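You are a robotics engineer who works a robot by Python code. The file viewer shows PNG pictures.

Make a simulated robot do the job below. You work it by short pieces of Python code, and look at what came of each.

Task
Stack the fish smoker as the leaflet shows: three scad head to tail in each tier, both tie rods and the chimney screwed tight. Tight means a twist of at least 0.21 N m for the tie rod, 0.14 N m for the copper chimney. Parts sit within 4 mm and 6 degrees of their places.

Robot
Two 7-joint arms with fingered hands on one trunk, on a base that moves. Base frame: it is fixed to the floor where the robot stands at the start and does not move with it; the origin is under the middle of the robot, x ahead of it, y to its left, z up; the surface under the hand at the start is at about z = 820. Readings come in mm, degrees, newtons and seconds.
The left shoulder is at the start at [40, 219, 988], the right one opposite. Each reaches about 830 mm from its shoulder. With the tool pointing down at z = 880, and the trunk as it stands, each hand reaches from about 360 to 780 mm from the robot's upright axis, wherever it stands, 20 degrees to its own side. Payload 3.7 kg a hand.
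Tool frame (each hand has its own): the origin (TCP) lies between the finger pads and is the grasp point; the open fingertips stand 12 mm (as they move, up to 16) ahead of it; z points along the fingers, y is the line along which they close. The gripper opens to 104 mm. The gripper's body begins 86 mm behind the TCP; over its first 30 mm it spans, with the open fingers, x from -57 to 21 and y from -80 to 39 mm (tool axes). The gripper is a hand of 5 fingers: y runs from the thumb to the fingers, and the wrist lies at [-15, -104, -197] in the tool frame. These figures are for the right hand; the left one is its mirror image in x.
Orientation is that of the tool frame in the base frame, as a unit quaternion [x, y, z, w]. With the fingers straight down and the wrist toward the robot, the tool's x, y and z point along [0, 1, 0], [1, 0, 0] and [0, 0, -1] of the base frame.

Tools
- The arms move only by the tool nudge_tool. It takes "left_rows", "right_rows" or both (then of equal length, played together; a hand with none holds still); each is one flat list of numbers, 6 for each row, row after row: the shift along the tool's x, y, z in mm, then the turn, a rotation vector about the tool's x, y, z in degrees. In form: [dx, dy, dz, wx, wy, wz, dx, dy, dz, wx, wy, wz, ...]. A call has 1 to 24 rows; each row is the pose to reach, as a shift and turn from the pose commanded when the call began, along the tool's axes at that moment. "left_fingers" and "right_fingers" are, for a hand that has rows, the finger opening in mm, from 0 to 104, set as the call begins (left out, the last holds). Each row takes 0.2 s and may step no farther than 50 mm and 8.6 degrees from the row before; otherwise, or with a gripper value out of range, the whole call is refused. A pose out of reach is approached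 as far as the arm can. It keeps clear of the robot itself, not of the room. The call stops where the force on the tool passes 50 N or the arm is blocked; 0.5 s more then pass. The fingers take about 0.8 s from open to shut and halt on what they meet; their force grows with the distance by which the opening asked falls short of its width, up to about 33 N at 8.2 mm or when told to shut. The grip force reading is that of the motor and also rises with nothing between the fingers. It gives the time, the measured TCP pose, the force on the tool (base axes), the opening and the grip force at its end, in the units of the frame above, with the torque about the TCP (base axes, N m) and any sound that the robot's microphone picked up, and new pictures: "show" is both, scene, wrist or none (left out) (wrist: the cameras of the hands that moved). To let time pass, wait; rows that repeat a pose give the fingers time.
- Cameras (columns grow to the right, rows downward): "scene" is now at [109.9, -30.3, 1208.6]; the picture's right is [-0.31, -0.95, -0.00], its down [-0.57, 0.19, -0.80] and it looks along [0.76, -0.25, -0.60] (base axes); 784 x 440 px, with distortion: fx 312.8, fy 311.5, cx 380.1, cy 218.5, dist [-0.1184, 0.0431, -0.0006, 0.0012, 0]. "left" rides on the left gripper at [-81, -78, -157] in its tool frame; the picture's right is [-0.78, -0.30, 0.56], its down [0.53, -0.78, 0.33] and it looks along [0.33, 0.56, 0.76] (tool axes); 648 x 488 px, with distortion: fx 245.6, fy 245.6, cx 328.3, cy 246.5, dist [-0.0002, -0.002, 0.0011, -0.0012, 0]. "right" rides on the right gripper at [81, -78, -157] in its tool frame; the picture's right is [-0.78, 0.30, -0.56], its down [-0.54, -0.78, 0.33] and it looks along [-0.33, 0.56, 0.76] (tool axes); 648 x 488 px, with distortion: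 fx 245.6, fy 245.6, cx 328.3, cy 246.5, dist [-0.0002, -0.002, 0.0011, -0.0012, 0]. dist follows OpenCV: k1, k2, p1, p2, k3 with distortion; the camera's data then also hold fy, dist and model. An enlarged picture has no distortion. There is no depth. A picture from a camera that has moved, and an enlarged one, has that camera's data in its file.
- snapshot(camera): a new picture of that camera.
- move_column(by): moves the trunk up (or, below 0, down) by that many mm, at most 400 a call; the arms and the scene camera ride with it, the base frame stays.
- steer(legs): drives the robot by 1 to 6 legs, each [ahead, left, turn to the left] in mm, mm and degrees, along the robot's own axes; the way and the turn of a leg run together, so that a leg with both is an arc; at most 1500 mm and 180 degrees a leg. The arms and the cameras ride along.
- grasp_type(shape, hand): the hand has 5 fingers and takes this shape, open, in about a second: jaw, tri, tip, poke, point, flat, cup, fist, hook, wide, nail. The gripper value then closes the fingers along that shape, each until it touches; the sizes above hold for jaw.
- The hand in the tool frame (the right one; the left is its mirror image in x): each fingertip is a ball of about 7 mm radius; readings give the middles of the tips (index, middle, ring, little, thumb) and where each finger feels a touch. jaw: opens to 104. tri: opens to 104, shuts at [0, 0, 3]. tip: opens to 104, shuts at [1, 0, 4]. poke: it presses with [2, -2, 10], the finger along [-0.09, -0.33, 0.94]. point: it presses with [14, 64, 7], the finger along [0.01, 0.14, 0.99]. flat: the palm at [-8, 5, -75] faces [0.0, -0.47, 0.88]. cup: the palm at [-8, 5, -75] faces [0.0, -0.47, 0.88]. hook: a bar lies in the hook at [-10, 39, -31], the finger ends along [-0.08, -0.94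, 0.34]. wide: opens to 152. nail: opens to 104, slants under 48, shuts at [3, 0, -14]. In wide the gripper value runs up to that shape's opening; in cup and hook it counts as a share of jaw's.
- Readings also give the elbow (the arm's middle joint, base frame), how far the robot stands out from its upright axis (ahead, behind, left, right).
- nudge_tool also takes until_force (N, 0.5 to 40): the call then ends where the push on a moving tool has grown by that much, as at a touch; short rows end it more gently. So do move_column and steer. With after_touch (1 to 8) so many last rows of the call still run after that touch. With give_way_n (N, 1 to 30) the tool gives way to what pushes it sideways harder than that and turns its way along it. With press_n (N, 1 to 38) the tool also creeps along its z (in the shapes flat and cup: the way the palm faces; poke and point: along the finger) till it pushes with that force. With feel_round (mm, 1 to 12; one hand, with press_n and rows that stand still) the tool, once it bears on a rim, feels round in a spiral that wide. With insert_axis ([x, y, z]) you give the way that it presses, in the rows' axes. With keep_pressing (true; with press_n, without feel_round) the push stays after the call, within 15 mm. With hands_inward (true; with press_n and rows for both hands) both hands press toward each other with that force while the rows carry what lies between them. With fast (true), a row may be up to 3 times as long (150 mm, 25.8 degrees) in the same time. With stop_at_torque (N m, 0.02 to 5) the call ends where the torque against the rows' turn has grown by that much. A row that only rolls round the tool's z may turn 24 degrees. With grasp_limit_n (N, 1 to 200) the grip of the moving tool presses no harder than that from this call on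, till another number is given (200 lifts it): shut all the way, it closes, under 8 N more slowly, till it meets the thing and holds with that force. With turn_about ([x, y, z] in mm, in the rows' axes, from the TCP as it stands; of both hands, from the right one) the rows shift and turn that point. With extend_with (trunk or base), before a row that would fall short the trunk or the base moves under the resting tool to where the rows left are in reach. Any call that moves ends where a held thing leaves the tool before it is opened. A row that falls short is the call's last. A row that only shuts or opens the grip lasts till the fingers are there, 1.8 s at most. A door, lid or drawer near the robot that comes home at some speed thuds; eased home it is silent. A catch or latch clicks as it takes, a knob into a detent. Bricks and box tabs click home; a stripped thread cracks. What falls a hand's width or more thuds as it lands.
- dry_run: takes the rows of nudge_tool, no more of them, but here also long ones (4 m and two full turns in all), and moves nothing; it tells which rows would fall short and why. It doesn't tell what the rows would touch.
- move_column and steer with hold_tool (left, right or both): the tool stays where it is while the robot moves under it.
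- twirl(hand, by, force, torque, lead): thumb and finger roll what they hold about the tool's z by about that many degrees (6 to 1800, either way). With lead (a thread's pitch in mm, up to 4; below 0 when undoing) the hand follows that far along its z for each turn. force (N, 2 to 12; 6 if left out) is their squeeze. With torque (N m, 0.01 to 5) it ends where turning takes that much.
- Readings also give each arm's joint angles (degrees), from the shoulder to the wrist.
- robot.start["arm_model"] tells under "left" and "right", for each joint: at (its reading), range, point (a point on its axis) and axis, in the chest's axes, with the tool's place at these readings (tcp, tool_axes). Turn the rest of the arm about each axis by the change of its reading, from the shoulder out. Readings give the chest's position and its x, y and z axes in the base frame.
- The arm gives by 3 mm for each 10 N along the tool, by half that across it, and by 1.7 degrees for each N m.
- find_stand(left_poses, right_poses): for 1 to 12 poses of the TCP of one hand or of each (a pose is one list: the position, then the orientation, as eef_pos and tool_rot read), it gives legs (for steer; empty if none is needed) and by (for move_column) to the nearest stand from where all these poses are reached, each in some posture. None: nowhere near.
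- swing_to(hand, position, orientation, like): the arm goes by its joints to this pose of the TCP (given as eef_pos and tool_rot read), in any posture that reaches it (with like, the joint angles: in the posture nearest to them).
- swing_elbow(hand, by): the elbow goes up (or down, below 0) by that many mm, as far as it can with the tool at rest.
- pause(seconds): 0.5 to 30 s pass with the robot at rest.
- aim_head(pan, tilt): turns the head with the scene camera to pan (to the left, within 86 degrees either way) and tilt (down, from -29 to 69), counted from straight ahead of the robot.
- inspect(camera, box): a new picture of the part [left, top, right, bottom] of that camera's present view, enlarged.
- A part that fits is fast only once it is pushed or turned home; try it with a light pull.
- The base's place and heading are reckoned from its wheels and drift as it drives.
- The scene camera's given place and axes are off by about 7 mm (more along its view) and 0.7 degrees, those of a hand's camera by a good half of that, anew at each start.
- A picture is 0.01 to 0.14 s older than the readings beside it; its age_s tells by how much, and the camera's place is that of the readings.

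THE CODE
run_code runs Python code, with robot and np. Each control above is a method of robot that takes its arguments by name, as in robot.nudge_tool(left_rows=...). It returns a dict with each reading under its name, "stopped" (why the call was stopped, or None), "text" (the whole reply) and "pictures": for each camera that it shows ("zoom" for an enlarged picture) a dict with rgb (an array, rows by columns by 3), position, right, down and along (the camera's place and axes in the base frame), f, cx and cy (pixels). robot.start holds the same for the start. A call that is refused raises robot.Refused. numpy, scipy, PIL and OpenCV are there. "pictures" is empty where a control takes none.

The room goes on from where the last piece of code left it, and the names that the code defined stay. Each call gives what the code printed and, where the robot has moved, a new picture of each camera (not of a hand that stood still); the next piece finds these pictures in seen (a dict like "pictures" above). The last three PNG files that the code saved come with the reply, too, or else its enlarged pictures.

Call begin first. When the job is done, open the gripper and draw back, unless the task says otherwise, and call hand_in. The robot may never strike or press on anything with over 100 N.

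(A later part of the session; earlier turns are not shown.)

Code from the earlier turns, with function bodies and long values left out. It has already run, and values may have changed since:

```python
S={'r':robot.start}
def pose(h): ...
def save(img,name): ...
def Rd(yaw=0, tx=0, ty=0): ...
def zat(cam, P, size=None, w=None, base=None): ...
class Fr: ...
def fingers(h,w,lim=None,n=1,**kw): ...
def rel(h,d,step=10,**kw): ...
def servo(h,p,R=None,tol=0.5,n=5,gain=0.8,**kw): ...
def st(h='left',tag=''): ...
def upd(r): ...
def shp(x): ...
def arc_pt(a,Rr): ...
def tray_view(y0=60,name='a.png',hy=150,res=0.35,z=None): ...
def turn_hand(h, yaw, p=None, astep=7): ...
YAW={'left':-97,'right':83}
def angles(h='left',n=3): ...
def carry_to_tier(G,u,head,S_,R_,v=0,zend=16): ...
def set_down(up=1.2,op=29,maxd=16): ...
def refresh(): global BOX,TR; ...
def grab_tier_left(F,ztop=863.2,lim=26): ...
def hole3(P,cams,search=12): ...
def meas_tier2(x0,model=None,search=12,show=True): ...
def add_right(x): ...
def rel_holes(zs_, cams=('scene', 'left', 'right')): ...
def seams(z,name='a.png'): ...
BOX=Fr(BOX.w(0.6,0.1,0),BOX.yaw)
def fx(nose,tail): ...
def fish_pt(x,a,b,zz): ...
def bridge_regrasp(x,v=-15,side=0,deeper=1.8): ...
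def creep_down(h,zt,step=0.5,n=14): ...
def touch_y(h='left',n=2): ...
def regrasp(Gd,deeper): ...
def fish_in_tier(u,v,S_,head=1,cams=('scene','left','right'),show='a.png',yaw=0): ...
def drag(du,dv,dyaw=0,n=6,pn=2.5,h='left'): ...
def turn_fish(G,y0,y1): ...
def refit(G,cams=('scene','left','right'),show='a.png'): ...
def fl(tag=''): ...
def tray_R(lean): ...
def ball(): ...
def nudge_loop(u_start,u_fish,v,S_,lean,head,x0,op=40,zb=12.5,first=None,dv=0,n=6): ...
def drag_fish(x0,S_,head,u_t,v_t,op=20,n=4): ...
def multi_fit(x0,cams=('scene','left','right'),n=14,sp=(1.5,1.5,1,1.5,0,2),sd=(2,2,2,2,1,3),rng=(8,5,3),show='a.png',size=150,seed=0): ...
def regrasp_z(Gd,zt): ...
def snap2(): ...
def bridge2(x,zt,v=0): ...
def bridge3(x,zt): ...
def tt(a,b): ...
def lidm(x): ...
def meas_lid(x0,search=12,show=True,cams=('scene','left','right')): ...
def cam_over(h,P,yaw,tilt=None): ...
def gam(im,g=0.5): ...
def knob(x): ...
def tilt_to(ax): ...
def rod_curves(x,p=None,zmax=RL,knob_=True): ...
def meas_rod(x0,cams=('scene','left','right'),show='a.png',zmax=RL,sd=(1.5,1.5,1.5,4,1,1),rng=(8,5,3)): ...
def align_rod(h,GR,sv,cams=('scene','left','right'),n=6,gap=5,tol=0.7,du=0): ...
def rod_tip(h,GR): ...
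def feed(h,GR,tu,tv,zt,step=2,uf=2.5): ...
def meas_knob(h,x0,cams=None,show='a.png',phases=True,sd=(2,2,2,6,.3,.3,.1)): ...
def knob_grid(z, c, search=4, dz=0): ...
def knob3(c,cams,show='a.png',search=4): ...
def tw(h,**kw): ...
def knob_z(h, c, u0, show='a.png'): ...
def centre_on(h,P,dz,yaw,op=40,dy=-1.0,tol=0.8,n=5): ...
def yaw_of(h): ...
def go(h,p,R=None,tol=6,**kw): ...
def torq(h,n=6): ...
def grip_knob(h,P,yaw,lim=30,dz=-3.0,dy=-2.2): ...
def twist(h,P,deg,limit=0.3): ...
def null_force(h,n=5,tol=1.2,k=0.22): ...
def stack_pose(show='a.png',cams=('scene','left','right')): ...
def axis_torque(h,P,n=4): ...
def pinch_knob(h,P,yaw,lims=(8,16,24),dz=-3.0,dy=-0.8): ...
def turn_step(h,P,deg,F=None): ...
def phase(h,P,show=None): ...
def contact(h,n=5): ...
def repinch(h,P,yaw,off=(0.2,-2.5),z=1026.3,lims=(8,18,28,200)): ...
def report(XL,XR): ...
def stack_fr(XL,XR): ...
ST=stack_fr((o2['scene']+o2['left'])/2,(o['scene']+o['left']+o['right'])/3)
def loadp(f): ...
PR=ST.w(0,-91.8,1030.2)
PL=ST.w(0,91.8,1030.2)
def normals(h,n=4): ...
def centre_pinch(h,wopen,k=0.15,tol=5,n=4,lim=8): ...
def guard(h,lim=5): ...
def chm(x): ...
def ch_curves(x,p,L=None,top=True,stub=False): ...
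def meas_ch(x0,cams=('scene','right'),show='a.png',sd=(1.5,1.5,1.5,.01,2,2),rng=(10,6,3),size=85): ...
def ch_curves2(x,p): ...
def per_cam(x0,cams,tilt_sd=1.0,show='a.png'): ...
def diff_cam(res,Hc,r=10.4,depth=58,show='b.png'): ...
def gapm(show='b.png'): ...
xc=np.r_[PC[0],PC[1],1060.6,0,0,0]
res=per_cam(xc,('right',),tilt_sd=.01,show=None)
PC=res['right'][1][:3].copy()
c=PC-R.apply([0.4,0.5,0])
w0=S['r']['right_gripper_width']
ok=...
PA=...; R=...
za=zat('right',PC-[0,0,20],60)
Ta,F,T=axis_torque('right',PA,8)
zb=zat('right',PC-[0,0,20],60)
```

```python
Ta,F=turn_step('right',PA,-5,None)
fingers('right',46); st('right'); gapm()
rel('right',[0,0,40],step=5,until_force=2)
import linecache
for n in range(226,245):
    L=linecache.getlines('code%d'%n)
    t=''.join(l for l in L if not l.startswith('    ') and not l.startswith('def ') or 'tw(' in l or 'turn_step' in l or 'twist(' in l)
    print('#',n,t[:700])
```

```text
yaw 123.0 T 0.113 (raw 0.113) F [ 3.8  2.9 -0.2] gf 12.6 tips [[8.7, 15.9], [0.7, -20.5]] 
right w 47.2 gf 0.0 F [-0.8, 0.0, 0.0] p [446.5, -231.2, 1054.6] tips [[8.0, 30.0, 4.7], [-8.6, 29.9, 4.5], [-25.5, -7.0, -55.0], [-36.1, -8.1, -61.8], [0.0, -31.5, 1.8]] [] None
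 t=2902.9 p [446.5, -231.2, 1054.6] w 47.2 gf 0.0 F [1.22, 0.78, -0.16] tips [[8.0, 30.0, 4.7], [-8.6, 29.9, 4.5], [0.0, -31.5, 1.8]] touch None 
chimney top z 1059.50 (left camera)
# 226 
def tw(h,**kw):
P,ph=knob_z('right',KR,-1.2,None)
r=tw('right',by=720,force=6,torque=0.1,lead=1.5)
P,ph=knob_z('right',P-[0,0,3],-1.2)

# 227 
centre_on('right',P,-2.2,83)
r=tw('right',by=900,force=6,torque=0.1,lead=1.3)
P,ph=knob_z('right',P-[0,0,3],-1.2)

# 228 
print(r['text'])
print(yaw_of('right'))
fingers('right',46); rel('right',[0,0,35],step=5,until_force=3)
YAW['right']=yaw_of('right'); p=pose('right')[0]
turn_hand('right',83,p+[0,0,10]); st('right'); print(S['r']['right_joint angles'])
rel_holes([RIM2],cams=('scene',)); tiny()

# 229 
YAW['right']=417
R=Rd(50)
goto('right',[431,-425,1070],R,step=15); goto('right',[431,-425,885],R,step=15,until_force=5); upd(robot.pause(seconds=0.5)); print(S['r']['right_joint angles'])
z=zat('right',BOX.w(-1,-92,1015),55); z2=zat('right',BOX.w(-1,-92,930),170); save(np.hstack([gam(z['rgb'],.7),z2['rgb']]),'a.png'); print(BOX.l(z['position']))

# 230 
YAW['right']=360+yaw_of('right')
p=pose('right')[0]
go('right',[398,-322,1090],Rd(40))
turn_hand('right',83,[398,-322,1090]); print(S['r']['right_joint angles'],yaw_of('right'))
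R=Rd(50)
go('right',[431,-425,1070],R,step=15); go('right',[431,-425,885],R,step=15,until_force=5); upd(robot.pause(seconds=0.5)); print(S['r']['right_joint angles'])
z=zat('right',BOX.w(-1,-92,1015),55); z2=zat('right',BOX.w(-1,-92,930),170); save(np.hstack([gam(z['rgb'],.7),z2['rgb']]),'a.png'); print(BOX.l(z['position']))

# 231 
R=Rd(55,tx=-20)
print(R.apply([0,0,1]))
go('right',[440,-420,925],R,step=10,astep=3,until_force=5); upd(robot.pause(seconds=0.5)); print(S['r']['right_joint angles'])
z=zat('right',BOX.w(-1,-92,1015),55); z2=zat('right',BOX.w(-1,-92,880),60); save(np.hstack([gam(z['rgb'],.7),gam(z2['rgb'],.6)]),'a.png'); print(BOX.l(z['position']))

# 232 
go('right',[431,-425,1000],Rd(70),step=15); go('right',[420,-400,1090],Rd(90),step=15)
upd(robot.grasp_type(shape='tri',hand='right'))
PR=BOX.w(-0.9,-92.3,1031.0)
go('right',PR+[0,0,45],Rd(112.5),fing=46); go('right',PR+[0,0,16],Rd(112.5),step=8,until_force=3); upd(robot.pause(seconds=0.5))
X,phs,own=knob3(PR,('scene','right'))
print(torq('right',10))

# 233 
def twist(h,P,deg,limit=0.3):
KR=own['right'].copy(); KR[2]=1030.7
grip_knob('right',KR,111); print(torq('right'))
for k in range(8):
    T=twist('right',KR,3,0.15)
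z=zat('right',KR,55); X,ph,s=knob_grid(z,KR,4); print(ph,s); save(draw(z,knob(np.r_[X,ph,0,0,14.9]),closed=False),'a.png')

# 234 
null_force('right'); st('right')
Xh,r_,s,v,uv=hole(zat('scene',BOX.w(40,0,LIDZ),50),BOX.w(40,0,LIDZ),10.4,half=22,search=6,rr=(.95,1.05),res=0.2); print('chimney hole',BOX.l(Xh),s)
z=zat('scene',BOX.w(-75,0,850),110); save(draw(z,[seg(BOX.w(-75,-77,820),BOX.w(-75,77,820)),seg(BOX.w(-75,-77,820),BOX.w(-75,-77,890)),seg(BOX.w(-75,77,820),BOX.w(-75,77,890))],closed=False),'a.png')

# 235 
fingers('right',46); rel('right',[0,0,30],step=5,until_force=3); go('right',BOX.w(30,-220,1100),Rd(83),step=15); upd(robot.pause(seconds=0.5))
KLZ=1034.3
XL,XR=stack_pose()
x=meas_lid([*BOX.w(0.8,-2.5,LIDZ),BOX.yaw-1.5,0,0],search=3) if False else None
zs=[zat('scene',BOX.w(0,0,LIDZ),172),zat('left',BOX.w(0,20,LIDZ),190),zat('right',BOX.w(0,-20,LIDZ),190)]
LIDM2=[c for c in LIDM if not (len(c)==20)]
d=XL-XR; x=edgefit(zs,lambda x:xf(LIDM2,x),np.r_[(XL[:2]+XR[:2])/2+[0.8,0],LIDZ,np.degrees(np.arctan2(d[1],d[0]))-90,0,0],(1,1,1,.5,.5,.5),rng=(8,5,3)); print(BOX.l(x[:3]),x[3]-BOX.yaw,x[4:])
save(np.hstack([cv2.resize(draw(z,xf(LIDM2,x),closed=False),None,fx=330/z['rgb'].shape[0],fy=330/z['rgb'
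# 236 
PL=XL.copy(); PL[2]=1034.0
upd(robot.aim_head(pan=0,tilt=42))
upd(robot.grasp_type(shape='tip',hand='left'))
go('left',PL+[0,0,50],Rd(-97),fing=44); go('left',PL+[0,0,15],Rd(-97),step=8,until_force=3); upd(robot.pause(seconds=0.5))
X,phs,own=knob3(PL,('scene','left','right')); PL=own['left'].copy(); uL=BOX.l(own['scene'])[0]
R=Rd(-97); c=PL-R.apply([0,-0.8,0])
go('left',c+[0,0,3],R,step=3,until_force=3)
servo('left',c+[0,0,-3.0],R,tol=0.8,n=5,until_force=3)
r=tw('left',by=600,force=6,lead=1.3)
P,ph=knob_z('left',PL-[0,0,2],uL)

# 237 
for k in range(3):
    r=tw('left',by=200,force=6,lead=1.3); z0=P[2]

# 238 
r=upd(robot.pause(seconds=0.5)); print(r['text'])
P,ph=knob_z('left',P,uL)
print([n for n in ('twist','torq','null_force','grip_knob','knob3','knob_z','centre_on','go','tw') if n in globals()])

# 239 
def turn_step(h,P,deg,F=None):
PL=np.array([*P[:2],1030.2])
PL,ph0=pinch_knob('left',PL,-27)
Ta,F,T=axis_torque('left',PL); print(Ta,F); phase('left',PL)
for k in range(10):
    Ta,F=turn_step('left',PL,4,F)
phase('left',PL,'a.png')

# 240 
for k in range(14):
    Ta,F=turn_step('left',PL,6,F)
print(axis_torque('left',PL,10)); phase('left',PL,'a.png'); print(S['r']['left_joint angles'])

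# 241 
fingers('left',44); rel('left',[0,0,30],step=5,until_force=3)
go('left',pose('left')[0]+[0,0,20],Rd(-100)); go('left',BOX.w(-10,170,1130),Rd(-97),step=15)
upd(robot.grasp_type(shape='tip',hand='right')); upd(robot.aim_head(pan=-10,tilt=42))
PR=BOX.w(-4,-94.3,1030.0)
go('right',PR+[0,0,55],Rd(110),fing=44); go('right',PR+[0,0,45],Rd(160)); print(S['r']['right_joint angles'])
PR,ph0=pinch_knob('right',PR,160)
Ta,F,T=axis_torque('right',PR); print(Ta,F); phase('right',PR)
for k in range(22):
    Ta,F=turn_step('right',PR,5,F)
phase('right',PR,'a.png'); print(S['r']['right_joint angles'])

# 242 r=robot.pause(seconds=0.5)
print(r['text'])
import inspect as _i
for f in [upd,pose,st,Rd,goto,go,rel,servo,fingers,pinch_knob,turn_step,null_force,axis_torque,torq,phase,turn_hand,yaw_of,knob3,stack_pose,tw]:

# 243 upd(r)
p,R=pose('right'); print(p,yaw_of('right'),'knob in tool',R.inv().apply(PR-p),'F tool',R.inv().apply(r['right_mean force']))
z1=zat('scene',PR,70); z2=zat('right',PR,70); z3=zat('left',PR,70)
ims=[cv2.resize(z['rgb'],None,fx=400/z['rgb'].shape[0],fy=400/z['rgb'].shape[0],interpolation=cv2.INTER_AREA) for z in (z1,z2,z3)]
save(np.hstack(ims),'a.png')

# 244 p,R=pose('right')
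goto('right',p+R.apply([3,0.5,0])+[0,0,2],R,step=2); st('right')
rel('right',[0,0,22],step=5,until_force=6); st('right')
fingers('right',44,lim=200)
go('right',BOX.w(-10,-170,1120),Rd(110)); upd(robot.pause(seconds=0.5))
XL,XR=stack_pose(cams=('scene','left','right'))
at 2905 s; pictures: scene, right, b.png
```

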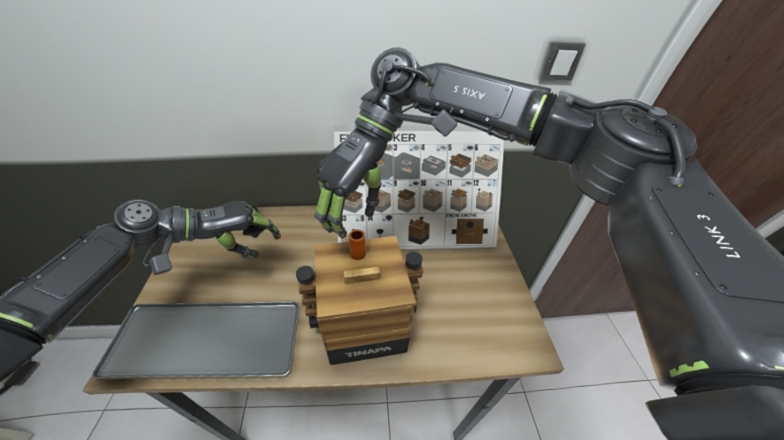

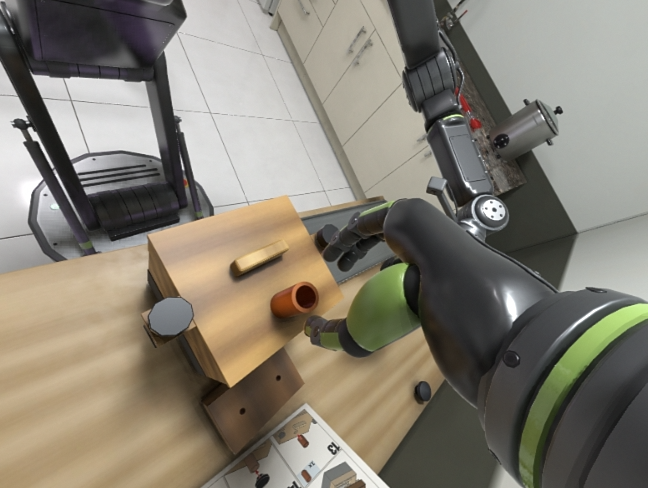

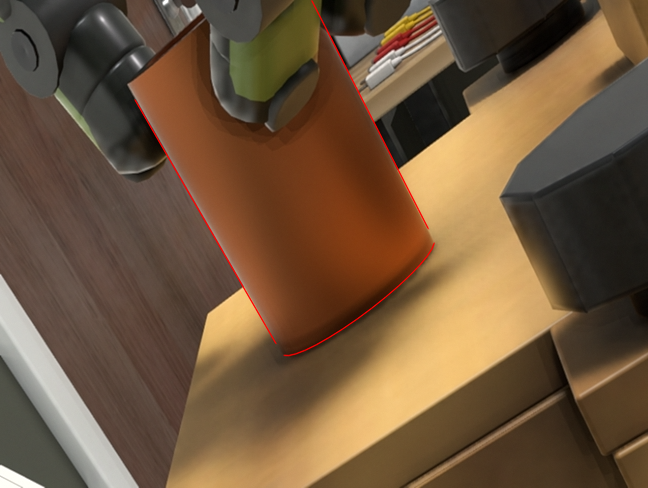

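```python
YAW['right']=123; turn_hand('right',95,p=ST.w(-20,-200,1110))
go('left',[480,-10,1060],Rd(-75,tx=-10)); go('left',BOX.w(-10,190,1125),Rd(-92))
upd(robot.grasp_type(shape='poke',hand='right')); upd(robot.pause(seconds=0.5))
def stk(cams=('scene',),search=5,show=False):
    global ST,PL,PR
    out=[]
    for P in (PL,PR):
        Xs=[]
        for k in cams:
            X,ph,s=knob_grid(zat(k,P,55),P,search)
            if s>0.6: Xs.append(X)
            else: print('weak',k,s)
        out.append(np.mean(Xs,0) if Xs else P)
    PL,PR=out; ST=stack_fr(PL,PR); report(PL,PR)
stk()
def Rpush(th,yaw): return Rd(yaw,tx=-th)
print(Rpush(50,90).apply([0,0,1]))
Rq=Rpush(50,ST.yaw+90); ballc=np.array([2,0,3.])
b=ST.w(-52,-76.5-7-25,873)
go('right',b-Rq.apply(ballc)+[0,-40,130],Rq,astep=5); print(S['r']['right_joint angles'])
go('right',b-Rq.apply(ballc)+[0,-10,25],Rq,step=15,until_force=5); print(S['r']['right_joint angles'],S['r']['right_elbow'])
```

```text
left at [ 417.3  -32.1 1123.8] err [-2.77 -1.23 -1.2 ] ang 0.20 q [84.9, 47.9, -65.2, 93.9, 114.2, -84.6, -43.6] F [0.2, 1.0, 0.3]
centre [  -3.29  -12.64 1030.2 ] shift [ -2.04 -12.19] rot 7.00 dist 183.5
[ 0.    0.77 -0.64]
[65.3, 70.1, -91.3, 93.9, -2.6, 64.4, 65.0]
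[54.3, 58.0, -93.5, 81.4, -0.4, 64.9, 51.3] [150.0, -670.9, 1121.9]
at 2922 s; pictures: scene, right, left, 4852_zoom.png, 4854_zoom.png
```

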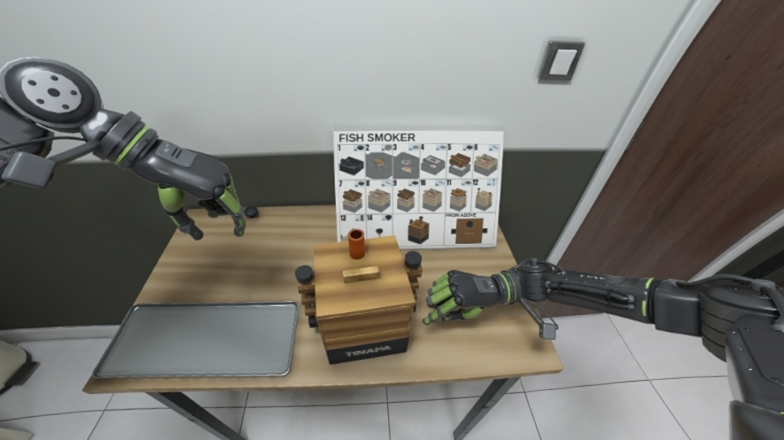

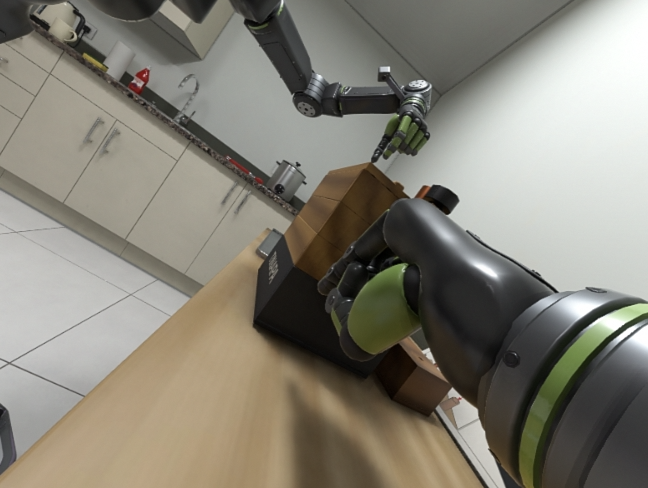

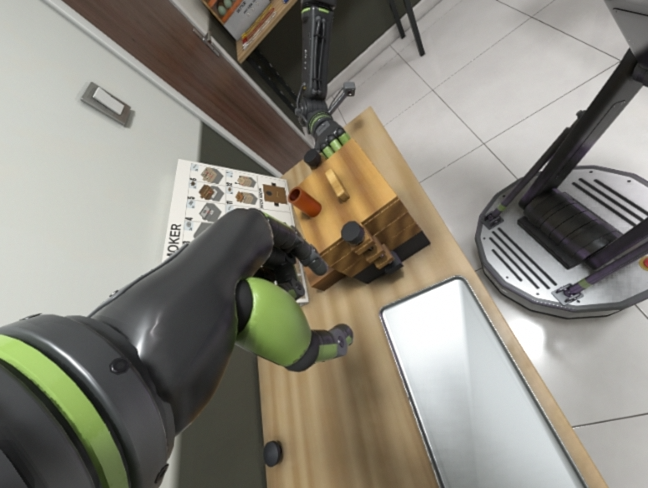

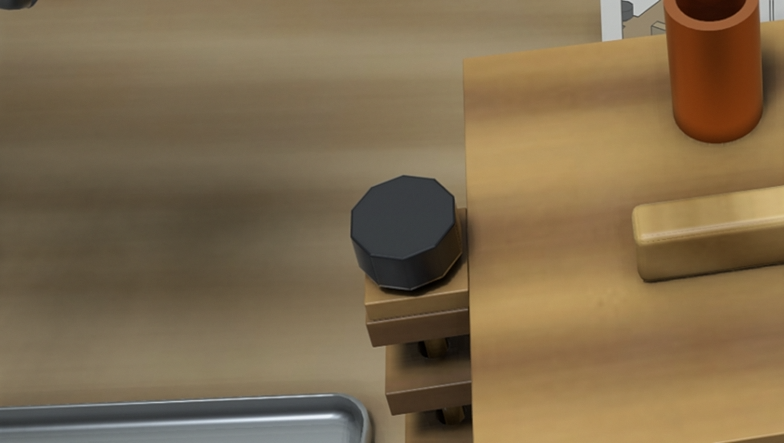

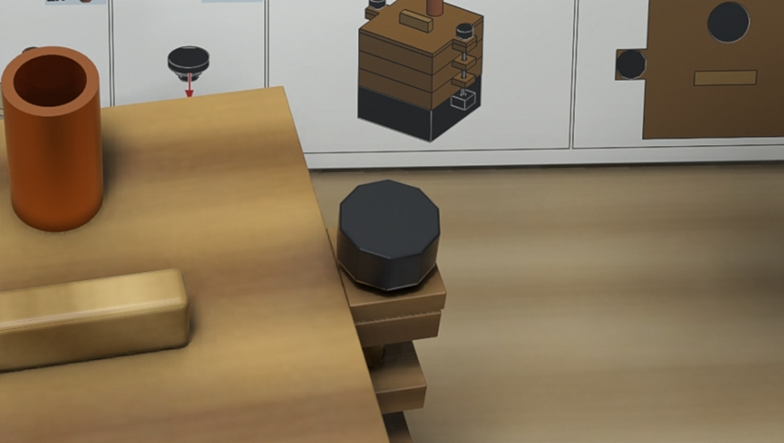

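```python
Rq=Rpush(50,ST.yaw+62)
b=ST.w(-56,-76.5-7-18,872)
go('right',b-Rq.apply(ballc)+[0,-10,20],Rq,astep=3,until_force=4); print(S['r']['right_joint angles'])
go('right',b-Rq.apply(ballc),Rq,step=5,until_force=3)
r=rel('right',ST.R.apply([0,22,0]),step=2,until_force=2); upd(robot.pause(seconds=0.5)); st('right'); print(S['r'].get('right_touch'))
p,R=pose('right'); print('ball',ST.l(p+R.apply(S['r']['right_fingertips'][0])))
z1=zat('scene',ST.w(-40,-90,890),130); z2=zat('right',ST.w(-50,-80,875),130)
save(np.hstack([z1['rgb'],gam(z2['rgb'][:443],.7)]),'a.png')
```

```text
[33.4, 68.5, -80.2, 103.9, 25.9, 35.9, 23.8]
STOP stopped in row 11 (right hand): the force on the tool changed by as much as was asked; the commanded pose now lies on the row's line, as far along as the tool got
 t=2929.9 p [345.9, -322.0, 873.5] w 0.0 gf 0.0 F [0.04, -1.23, 0.17] tips [[2.2, 0.0, 2.9], [-8.6, -4.2, -46.8], [6.2, -3.5, -41.1]] touch [[5.4, 2.7, 10.4], None, None] 
[[5.4, 2.7, 10.4], None, None, None, None]
ball [-57.46 -86.08 871.63]
at 2930 s; pictures: scene, right, a.png
```

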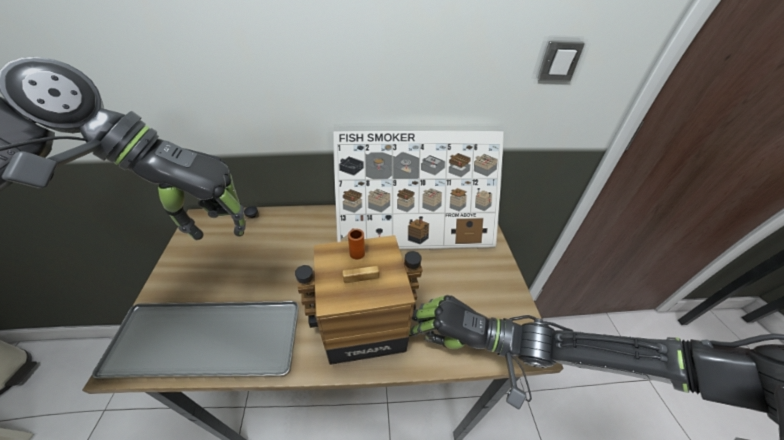

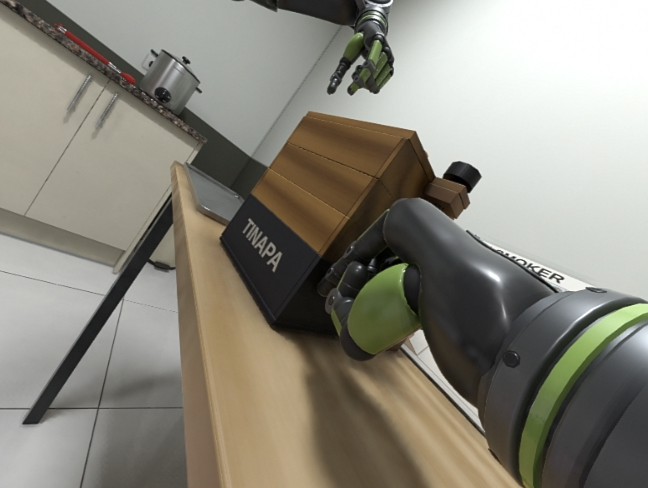

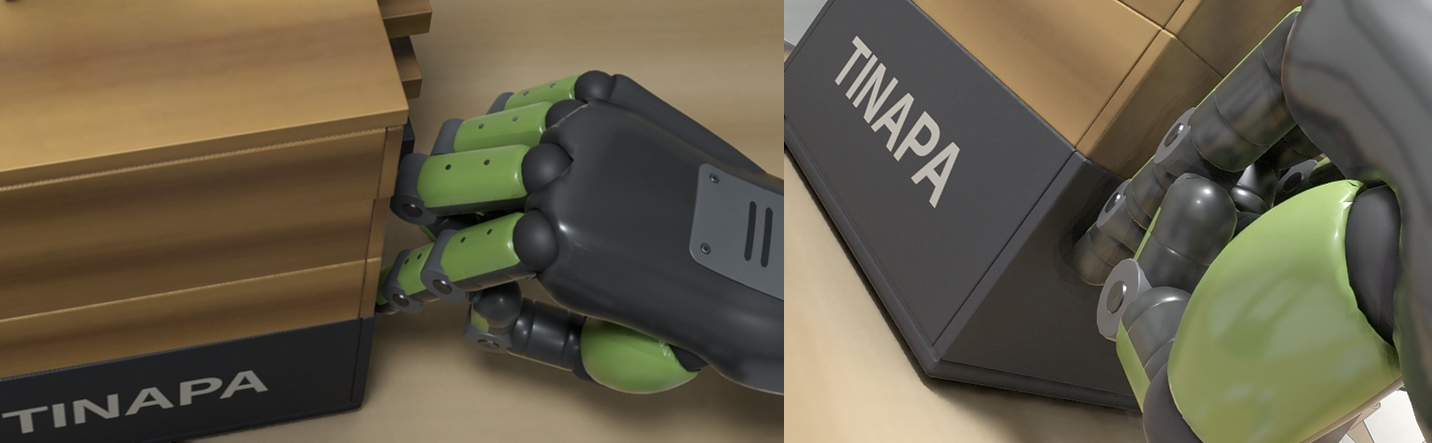

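```python
TG=Fr(BOX.w(-1.25,-0.45,0)[:2],BOX.yaw); print(TG,ST)
def need(u,v): return TG.w(u,v,0)-ST.w(u,v,0)
for k in range(4):
    d=need(-57,-78); print('need',d[:2]); n=np.linalg.norm(d)
    if n<1.5: break
    rel('right',d/n*min(4,n),step=0.8); st('right'); upd(robot.pause(seconds=0.5)); stk(search=6)
    if np.linalg.norm(S['r']['right_mean force'])>20: break
```

```text
Fr(405.83,-220.99,yaw -6.91) Fr(402.33,-232.85,yaw 0.08)
need [-5.59 19.37]
right at [ 346.7 -321.2  871.3] err [ 1.91 -3.04 -2.2 ] ang 0.38 q [30.6, 63.4, -78.9, 102.5, 26.9, 33.1, 19.7] F [0.7, -4.6, 1.3]
 t=2931.8 p [346.7, -321.2, 871.3] w 0.0 gf 0.1 F [0.7, -4.6, 1.3] tips [[3.0, -1.5, 2.4], [-8.6, -4.2, -46.8], [6.2, -3.5, -41.1]] touch [[5.0, -0.3, 9.8], None, None] 
centre [  -3.27  -12.61 1030.2 ] shift [ -2.02 -12.16] rot 7.00 dist 183.8
need [-5.62 19.34]
 t=2934.2 p [344.2, -318.1, 872.3] w 0.0 gf 0.1 F [1.1, -10.6, 0.8] tips [[3.2, -4.7, 0.5], [-8.6, -4.2, -46.8], [5.4, -4.5, -40.6]] touch [[5.2, -2.1, 8.7], None, None] 
centre [  -3.25  -12.58 1030.2 ] shift [ -2.   -12.13] rot 7.00 dist 183.5
need [-5.64 19.32]
right at [ 343.9 -320.5  871.9] err [ 1.12 -5.94 -0.2 ] ang 0.30 q [30.0, 63.4, -78.4, 103.5, 27.3, 31.5, 18.8] F [-1.6, -21.5, 2.2]
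 t=2936.8 p [343.9, -320.5, 871.9] w 0.0 gf 0.1 F [-1.6, -21.5, 2.2] tips [[2.5, -2.9, 2.5], [-8.6, -4.2, -46.8], [6.5, -3.4, -41.5]] touch [[4.9, 0.4, 10.4], None, None] 
centre [  -3.36  -10.83 1030.2 ] shift [ -2.11 -10.38] rot 6.20 dist 183.6
need [-4.66 16.77]
 t=2939.5 p [340.7, -314.0, 871.5] w 0.0 gf 0.1 F [-4.2, -14.6, -2.6] tips [[3.1, 0.8, 3.1], [-8.6, -4.2, -46.8], [6.5, -3.4, -41.5]] touch [[5.4, 3.7, 10.7], None, None] 
centre [  -3.36   -6.28 1030.2 ] shift [-2.11 -5.83] rot 4.00 dist 183.5
at 2940 s; pictures: scene, right, 4884_zoom.png, 4888_zoom.png, 4890_zoom.png
```

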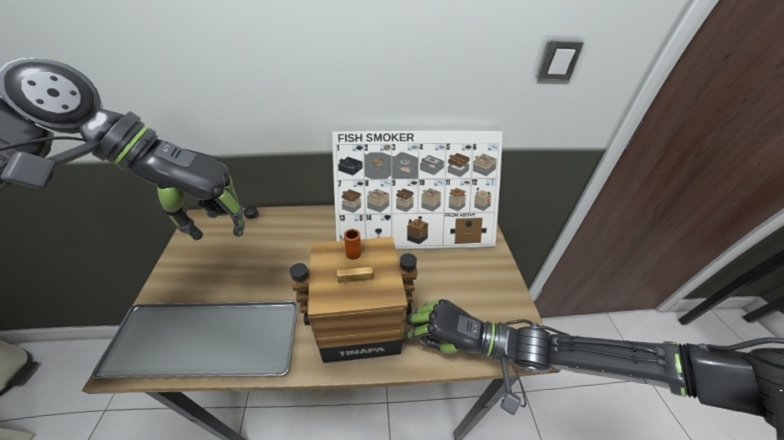

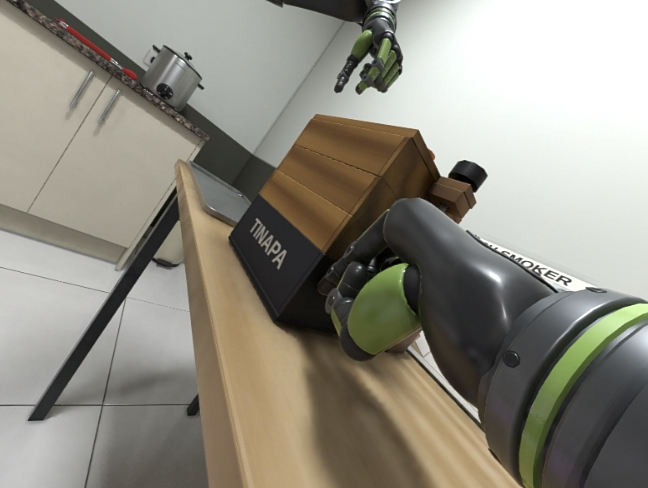

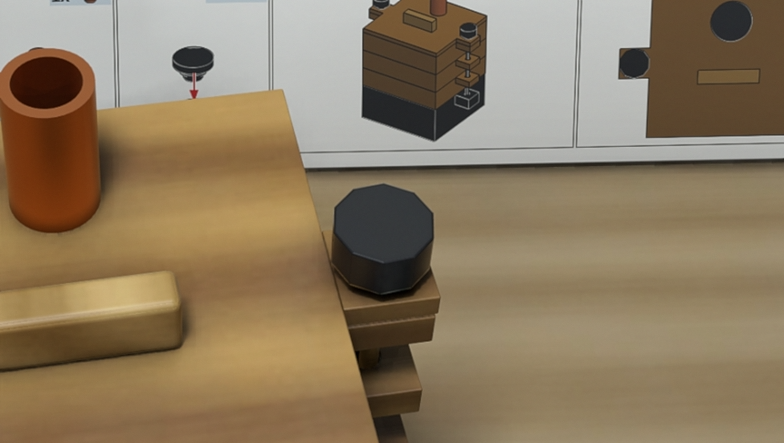

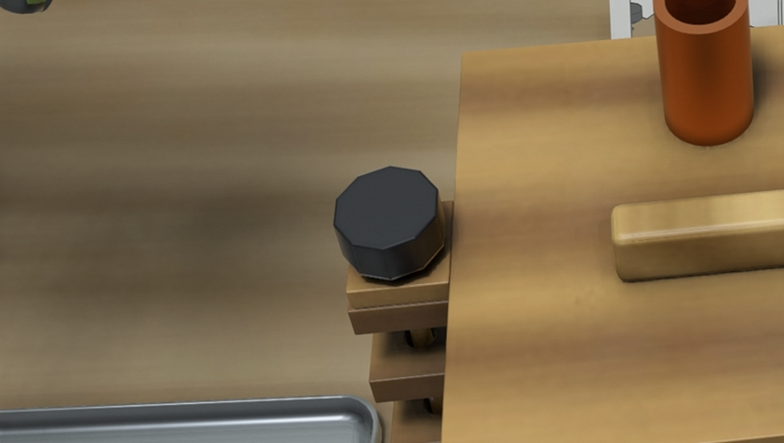

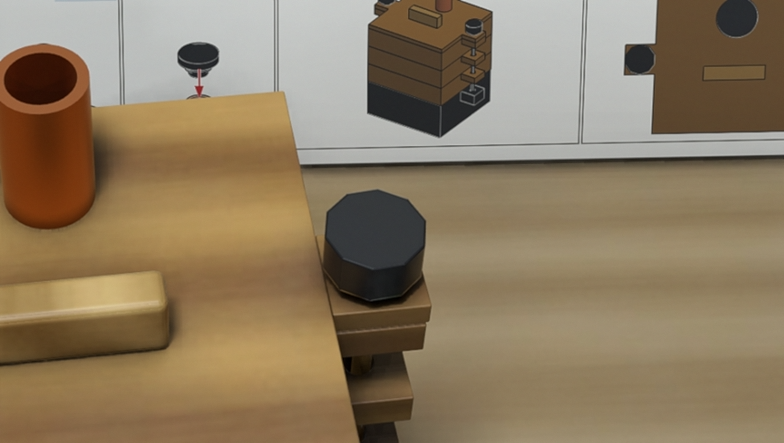

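```python
for k in range(4):
    d=need(-57,-78); print('need',d[:2]); n=np.linalg.norm(d)
    if TG.l(ST.w(0,0,0))[1]>-1.2: break
    rel('right',d/n*min(3,n*.6),step=0.6); st('right'); print(S['r'].get('right_touch')); upd(robot.pause(seconds=0.5)); stk(search=6)
    if np.linalg.norm(S['r']['right_mean force'])>25: break
```

```text
need [-2.29  9.96]
 t=2942.0 p [340.8, -313.0, 871.4] w 0.0 gf 0.0 F [-2.1, -18.8, 0.1] tips [[1.9, -0.6, 2.6], [-8.6, -4.2, -46.8], [6.5, -3.4, -41.5]] touch [[4.0, 3.7, 11.5], None, None] 
[[4.0, 3.7, 11.5], None, None, None, None]
centre [  -3.28   -6.09 1030.2 ] shift [-2.03 -5.64] rot 4.05 dist 183.5
need [-2.45  9.83]
 t=2944.0 p [341.2, -310.6, 871.9] w 0.0 gf 0.1 F [-2.6, -18.4, 1.1] tips [[2.3, -0.9, 3.0], [-8.6, -4.2, -46.8], [6.5, -3.4, -41.5]] touch [[5.1, 3.2, 11.0], None, None] 
[[5.1, 3.2, 11.0], None, None, None, None]
centre [  -3.43   -4.65 1030.2 ] shift [-2.18 -4.2 ] rot 3.30 dist 183.5
need [-1.49  7.58]
 t=2946.2 p [339.9, -305.9, 870.1] w 0.0 gf 0.1 F [-3.8, -18.6, 0.4] tips [[2.2, 0.0, 3.1], [-8.6, -4.2, -46.8], [6.5, -3.4, -41.5]] touch [[4.9, 4.8, 11.5], None, None] 
[[4.9, 4.8, 11.5], None, None, None, None]
centre [  -3.44   -1.9  1030.2 ] shift [-2.19 -1.45] rot 1.98 dist 183.5
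need [-0.13  3.42]
right at [ 337.2 -301.5  870.4] err [-2.62  2.35  0.3 ] ang 0.34 q [28.6, 61.8, -77.3, 104.9, 28.2, 29.0, 16.7] F [-3.8, -14.3, -2.1]
 t=2948.0 p [337.2, -301.5, 870.4] w 0.0 gf 0.0 F [-3.8, -14.3, -2.1] tips [[1.8, 1.4, 2.3], [-8.6, -4.2, -46.8], [6.5, -3.4, -41.5]] touch [[5.5, 4.4, 10.2], None, None] 
[[5.5, 4.4, 10.2], None, None, None, None]
centre [  -3.33    1.16 1030.2 ] shift [-2.08  1.61] rot 0.56 dist 183.4
at 2949 s; pictures: scene, right, 4909_zoom.png, 4913_zoom.png, 4915_zoom.png
```

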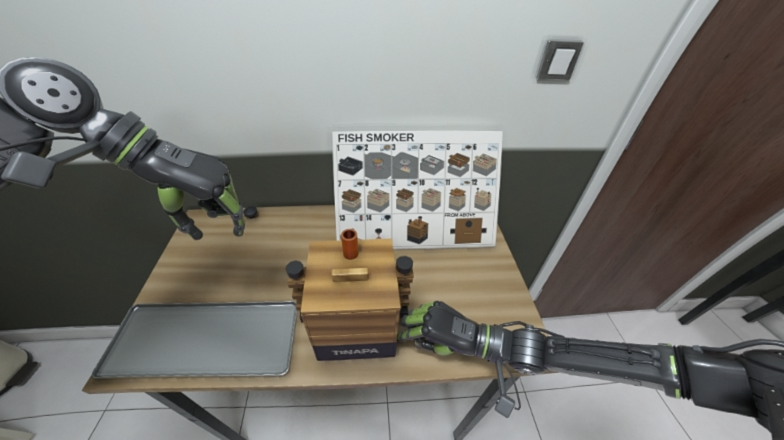

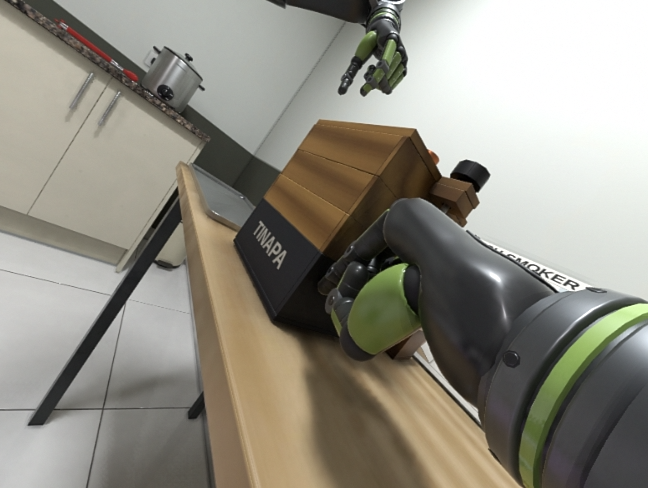

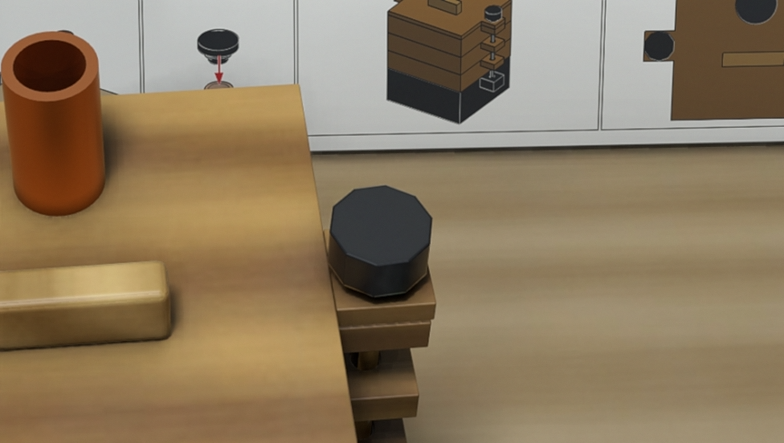

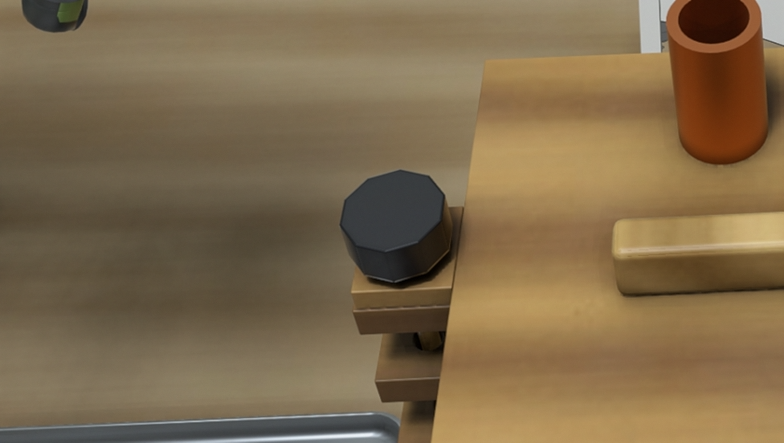

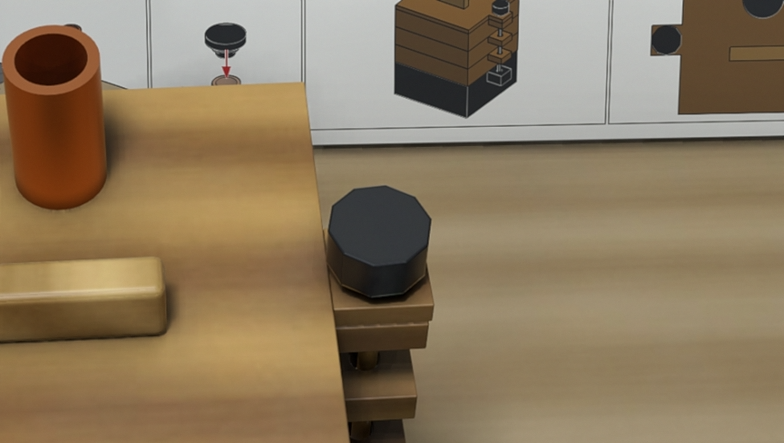

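```python
rel('right',ST.R.apply([-4,-14,0]),step=2); st('right')
rel('right',ST.R.apply([-10,-50,30]),step=10); go('right',pose('right')[0]+[0,-30,120],Rpush(35,75),astep=4)
go('right',[330,-470,1100],Rd(80)); upd(robot.pause(seconds=0.5)); stk()
upd(robot.grasp_type(shape='poke',hand='left'))
Rq=Rpush(50,ST.yaw-55); ballc=np.array([-2,0,3.])
b=ST.w(-56,78+7+20,878)
go('left',b-Rq.apply(ballc)+[0,50,140],Rq,astep=5); print(S['r']['left_joint angles'])
go('left',b-Rq.apply(ballc)+[0,12,25],Rq,step=15,until_force=4); print(S['r']['left_joint angles'],S['r']['left_elbow'])
```

```text
right at [ 333.5 -308.   871.2] err [2.02 7.37 0.9 ] ang 0.64 q [27.9, 62.9, -77.4, 104.7, 27.9, 31.4, 17.0] F [-0.4, 0.5, 0.7]
 t=2951.0 p [333.5, -308.0, 871.2] w 0.0 gf 0.1 F [-0.4, 0.5, 0.7] tips [[0.8, 4.9, 3.7], [-8.6, -4.2, -46.8], [6.5, -3.4, -41.5]] touch None 
right at [ 317.7 -391.4 1023.5] err [-0.6 -5.1  1.9] ang 0.17 q [58.3, 86.7, -78.7, 119.4, -20.0, 38.5, 85.4] F [-0.5, 0.6, 0.0]
right at [ 330.1 -467.1 1098.4] err [ 0.1  2.9 -1.6] ang 0.39 q [80.1, 79.6, -66.0, 114.2, -59.8, 76.5, 135.1] F [-0.8, -1.5, 0.4]
centre [  -3.32    1.26 1030.2 ] shift [-2.07  1.71] rot 0.57 dist 183.5
[7.3, 67.6, -29.2, 121.3, 155.0, -21.8, -96.6]
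[0.2, 46.2, -28.7, 107.4, 135.9, -29.4, -98.8] [17.6, 250.6, 1006.3]
at 2968 s; pictures: scene, right, left, 4923_zoom.png, 4925_zoom.png
```

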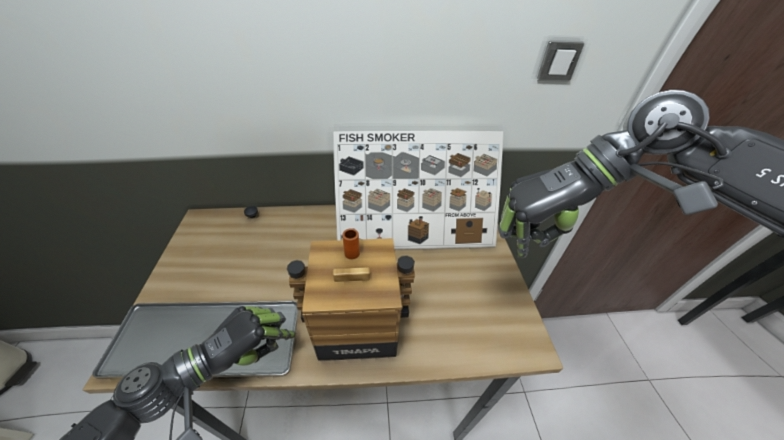

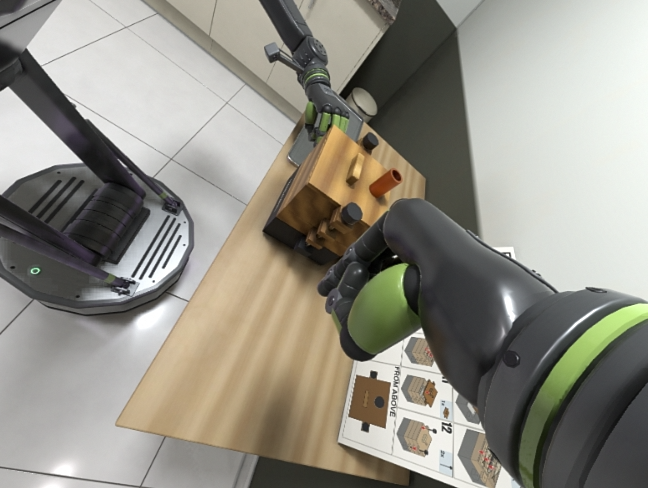

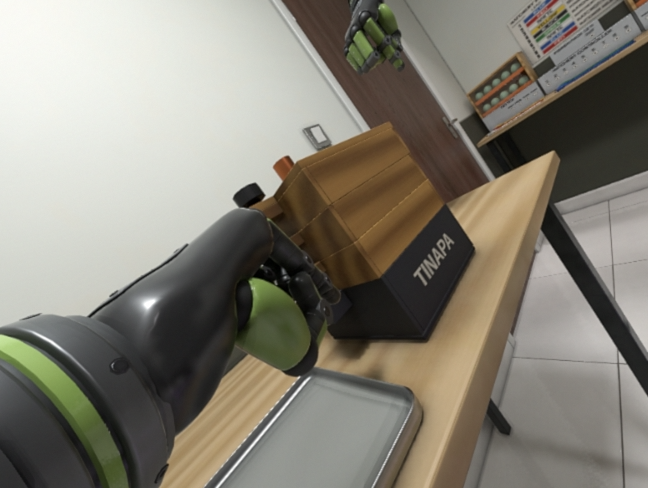

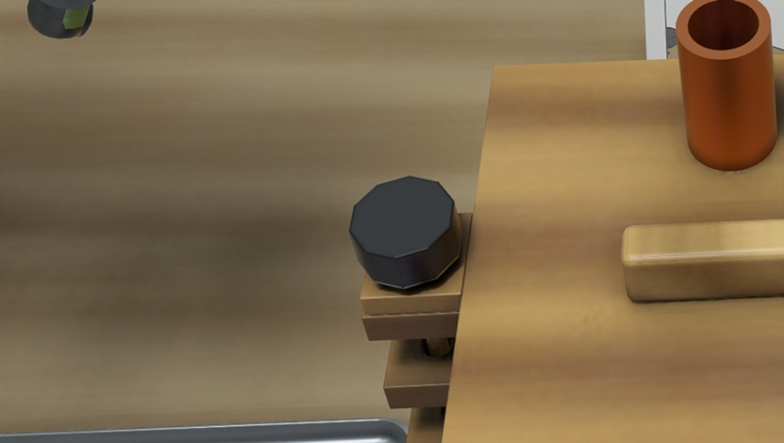

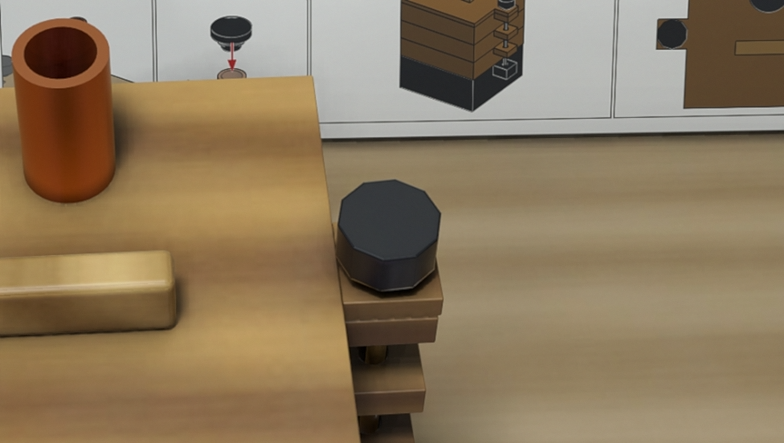

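```python
go('left',b-Rq.apply(ballc),Rq,step=5,until_force=3)
r=rel('left',ST.R.apply([0,-26,0]),step=2,until_force=2); upd(robot.pause(seconds=0.5)); st('left')
p,R=pose('left'); print('ball',ST.l(p+R.apply(S['r']['left_fingertips'][0])))
assert S['r'].get('left_touch') and S['r']['left_touch'][0]
for k in range(8):
    rel('left',ST.R.apply([1.3,-1.5,0]),step=0.5); upd(robot.pause(seconds=0.5)); st('left'); stk(search=4)
    e=TG.l(ST.w(0,0,0))
    if e[1]<0.5 or e[0]>-0.6 or np.linalg.norm(S['r']['left_mean force'])>26: break
rel('left',ST.R.apply([-8,16,0]),step=2); st('left'); upd(robot.pause(seconds=0.5)); stk()
```

```text
STOP stopped in row 13 (left hand): the force on the tool changed by as much as was asked; the commanded pose now lies on the row's line, as far along as the tool got
 t=2973.3 p [357.3, -126.1, 879.6] w 0.1 gf 0.1 F [0.0, 0.8, 0.19] tips [[-2.4, -1.6, 2.8], [9.1, -3.6, -47.2], [-6.7, -2.7, -41.1]] touch None 
ball [-58.    84.93 876.57]
Traceback (most recent call last):
  File "code310", line 4, in <module>
    assert S['r'].get('left_touch') and S['r']['left_touch'][0]
           ^^^^^^^^^^^^^^^^^^^^^^^^^^^^^^^^^^^^^^^^^^^^^^^^^^^^
AssertionError
at 2973 s; pictures: scene, left
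```

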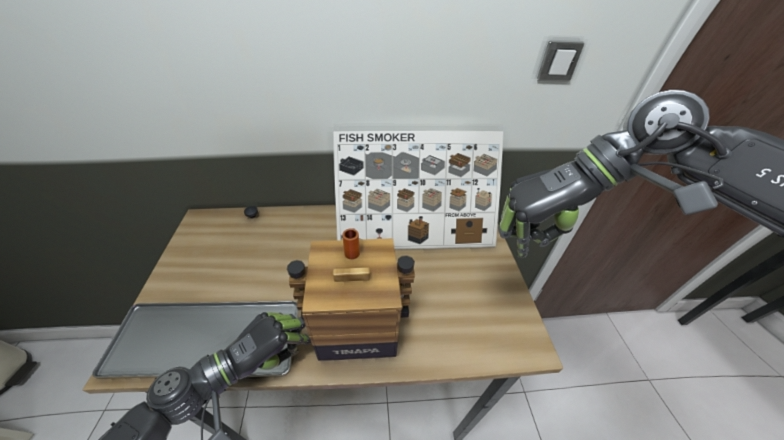

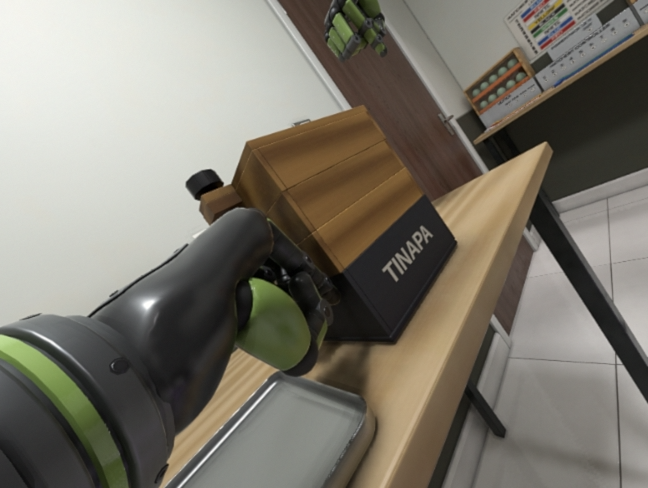

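```python
for k in range(9):
    rel('left',ST.R.apply([1.2,-1.6,0]),step=0.5); upd(robot.pause(seconds=0.5)); st('left'); stk(search=4)
    e=TG.l(ST.w(0,0,0))
    if e[1]<0.6 or e[0]>-0.6 or np.linalg.norm(S['r']['left_mean force'])>26: break
rel('left',ST.R.apply([-8,16,0]),step=2); st('left'); upd(robot.pause(seconds=0.5)); stk()
```

```text
left at [ 360.6 -125.7  878.5] err [ 2.28  2.12 -1.1 ] ang 0.00 q [1.2, 40.1, -32.0, 104.0, 131.4, -28.3, -99.8] F [-0.7, 2.6, 0.2]
 t=2975.6 p [360.7, -125.8, 878.2] w 0.1 gf 0.0 F [-0.08, 2.12, 0.28] tips [[-2.2, -1.3, 2.7], [9.1, -3.6, -47.2], [-6.7, -2.7, -41.1]] touch [[-5.2, 2.7, 10.2], None, None] 
centre [  -3.37    1.28 1030.2 ] shift [-2.12  1.73] rot 0.52 dist 183.5
 t=2977.9 p [361.9, -126.4, 880.6] w 0.1 gf 0.1 F [-0.18, 5.32, -1.21] tips [[-1.5, -0.2, 3.2], [9.1, -3.6, -47.2], [-6.7, -2.7, -41.1]] touch [[-4.7, 3.0, 11.4], None, None] 
centre [  -3.51    1.36 1030.2 ] shift [-2.26  1.81] rot 0.61 dist 183.4
 t=2980.3 p [363.2, -129.0, 880.8] w 0.1 gf 0.1 F [0.83, 2.81, 0.48] tips [[-3.5, -4.1, 1.2], [9.1, -3.6, -47.2], [-6.7, -2.7, -41.1]] touch [[-5.1, -3.4, 9.4], None, None] 
centre [  -3.39    1.25 1030.2 ] shift [-2.14  1.7 ] rot 0.56 dist 183.4
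left at [ 362.  -127.7  880.8] err [-2.22  3.02  0.  ] ang 0.21 q [2.1, 39.8, -32.7, 103.9, 130.4, -27.7, -98.8] F [-0.8, 7.8, -1.7]
 t=2982.7 p [362.1, -127.3, 880.5] w 0.1 gf 0.1 F [-0.76, 7.37, -1.4] tips [[-2.6, -2.7, 1.7], [9.1, -3.6, -47.2], [-6.6, -3.5, -40.9]] touch [[-5.1, 0.2, 10.5], None, None] 
centre [  -3.44    1.19 1030.2 ] shift [-2.19  1.64] rot 0.62 dist 183.5
 t=2984.9 p [364.1, -127.4, 879.9] w 0.1 gf 0.1 F [-2.76, 13.35, 0.02] tips [[-1.7, -0.9, 2.9], [9.1, -3.6, -47.2], [-6.0, -3.0, -40.6]] touch [[-4.9, 1.6, 9.5], None, None] 
centre [  -3.49    1.21 1030.2 ] shift [-2.24  1.66] rot 0.57 dist 183.5
left at [ 364.6 -125.4  879.5] err [-0.52  3.72 -0.4 ] ang 0.20 q [2.6, 39.9, -33.0, 103.7, 129.9, -27.3, -98.2] F [-2.8, 16.5, -2.4]
 t=2987.3 p [364.7, -125.4, 879.5] w 0.1 gf 0.1 F [-3.07, 16.63, -2.1] tips [[-3.2, -0.6, 3.4], [9.1, -3.6, -47.2], [-6.0, -3.0, -40.6]] touch [[-5.5, 3.1, 10.9], None, None] 
centre [  -3.46    1.17 1030.2 ] shift [-2.21  1.62] rot 0.56 dist 183.4
 t=2989.2 p [365.1, -125.9, 879.8] w 0.1 gf 0.0 F [-2.64, 19.8, 0.22] tips [[-1.2, -0.9, 3.3], [9.1, -3.6, -47.2], [-6.0, -3.0, -40.6]] touch [[-5.0, 2.3, 11.3], None, None] 
centre [  -3.28    1.14 1030.2 ] shift [-2.03  1.59] rot 0.57 dist 183.5
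 t=2991.4 p [367.4, -127.7, 880.0] w 0.1 gf 0.1 F [-3.72, 21.23, 1.85] tips [[-2.7, -2.0, 2.5], [9.1, -3.6, -47.2], [-6.0, -3.0, -40.6]] touch [[-5.2, 1.8, 10.2], None, None] 
centre [  -3.26    1.17 1030.2 ] shift [-2.01  1.62] rot 0.57 dist 183.5
 t=2993.1 p [367.9, -128.0, 880.2] w 0.1 gf 0.0 F [-5.46, 21.93, 1.4] tips [[-2.7, -2.0, 2.5], [9.1, -3.6, -47.2], [-6.0, -3.0, -40.6]] touch [[-4.8, 0.9, 9.8], None, None] 
centre [  -3.38    1.18 1030.2 ] shift [-2.13  1.63] rot 0.57 dist 183.5
left at [ 362.2 -121.4  881.8] err [  0.48 -10.19   1.6 ] ang 0.54 q [1.2, 40.0, -30.9, 103.8, 130.6, -29.2, -98.7] F [-0.3, 0.3, 0.8]
 t=2996.0 p [362.2, -121.4, 881.8] w 0.1 gf 0.2 F [-0.3, 0.3, 0.8] tips [[-0.5, 6.5, 5.3], [9.1, -3.6, -47.2], [-6.0, -3.0, -40.6]] touch None 
centre [  -2.7    -3.02 1030.2 ] shift [-1.45 -2.57] rot 1.79 dist 183.6
at 2996 s; pictures: scene, left, 4987_zoom.png, 4991_zoom.png, 4993_zoom.png
```

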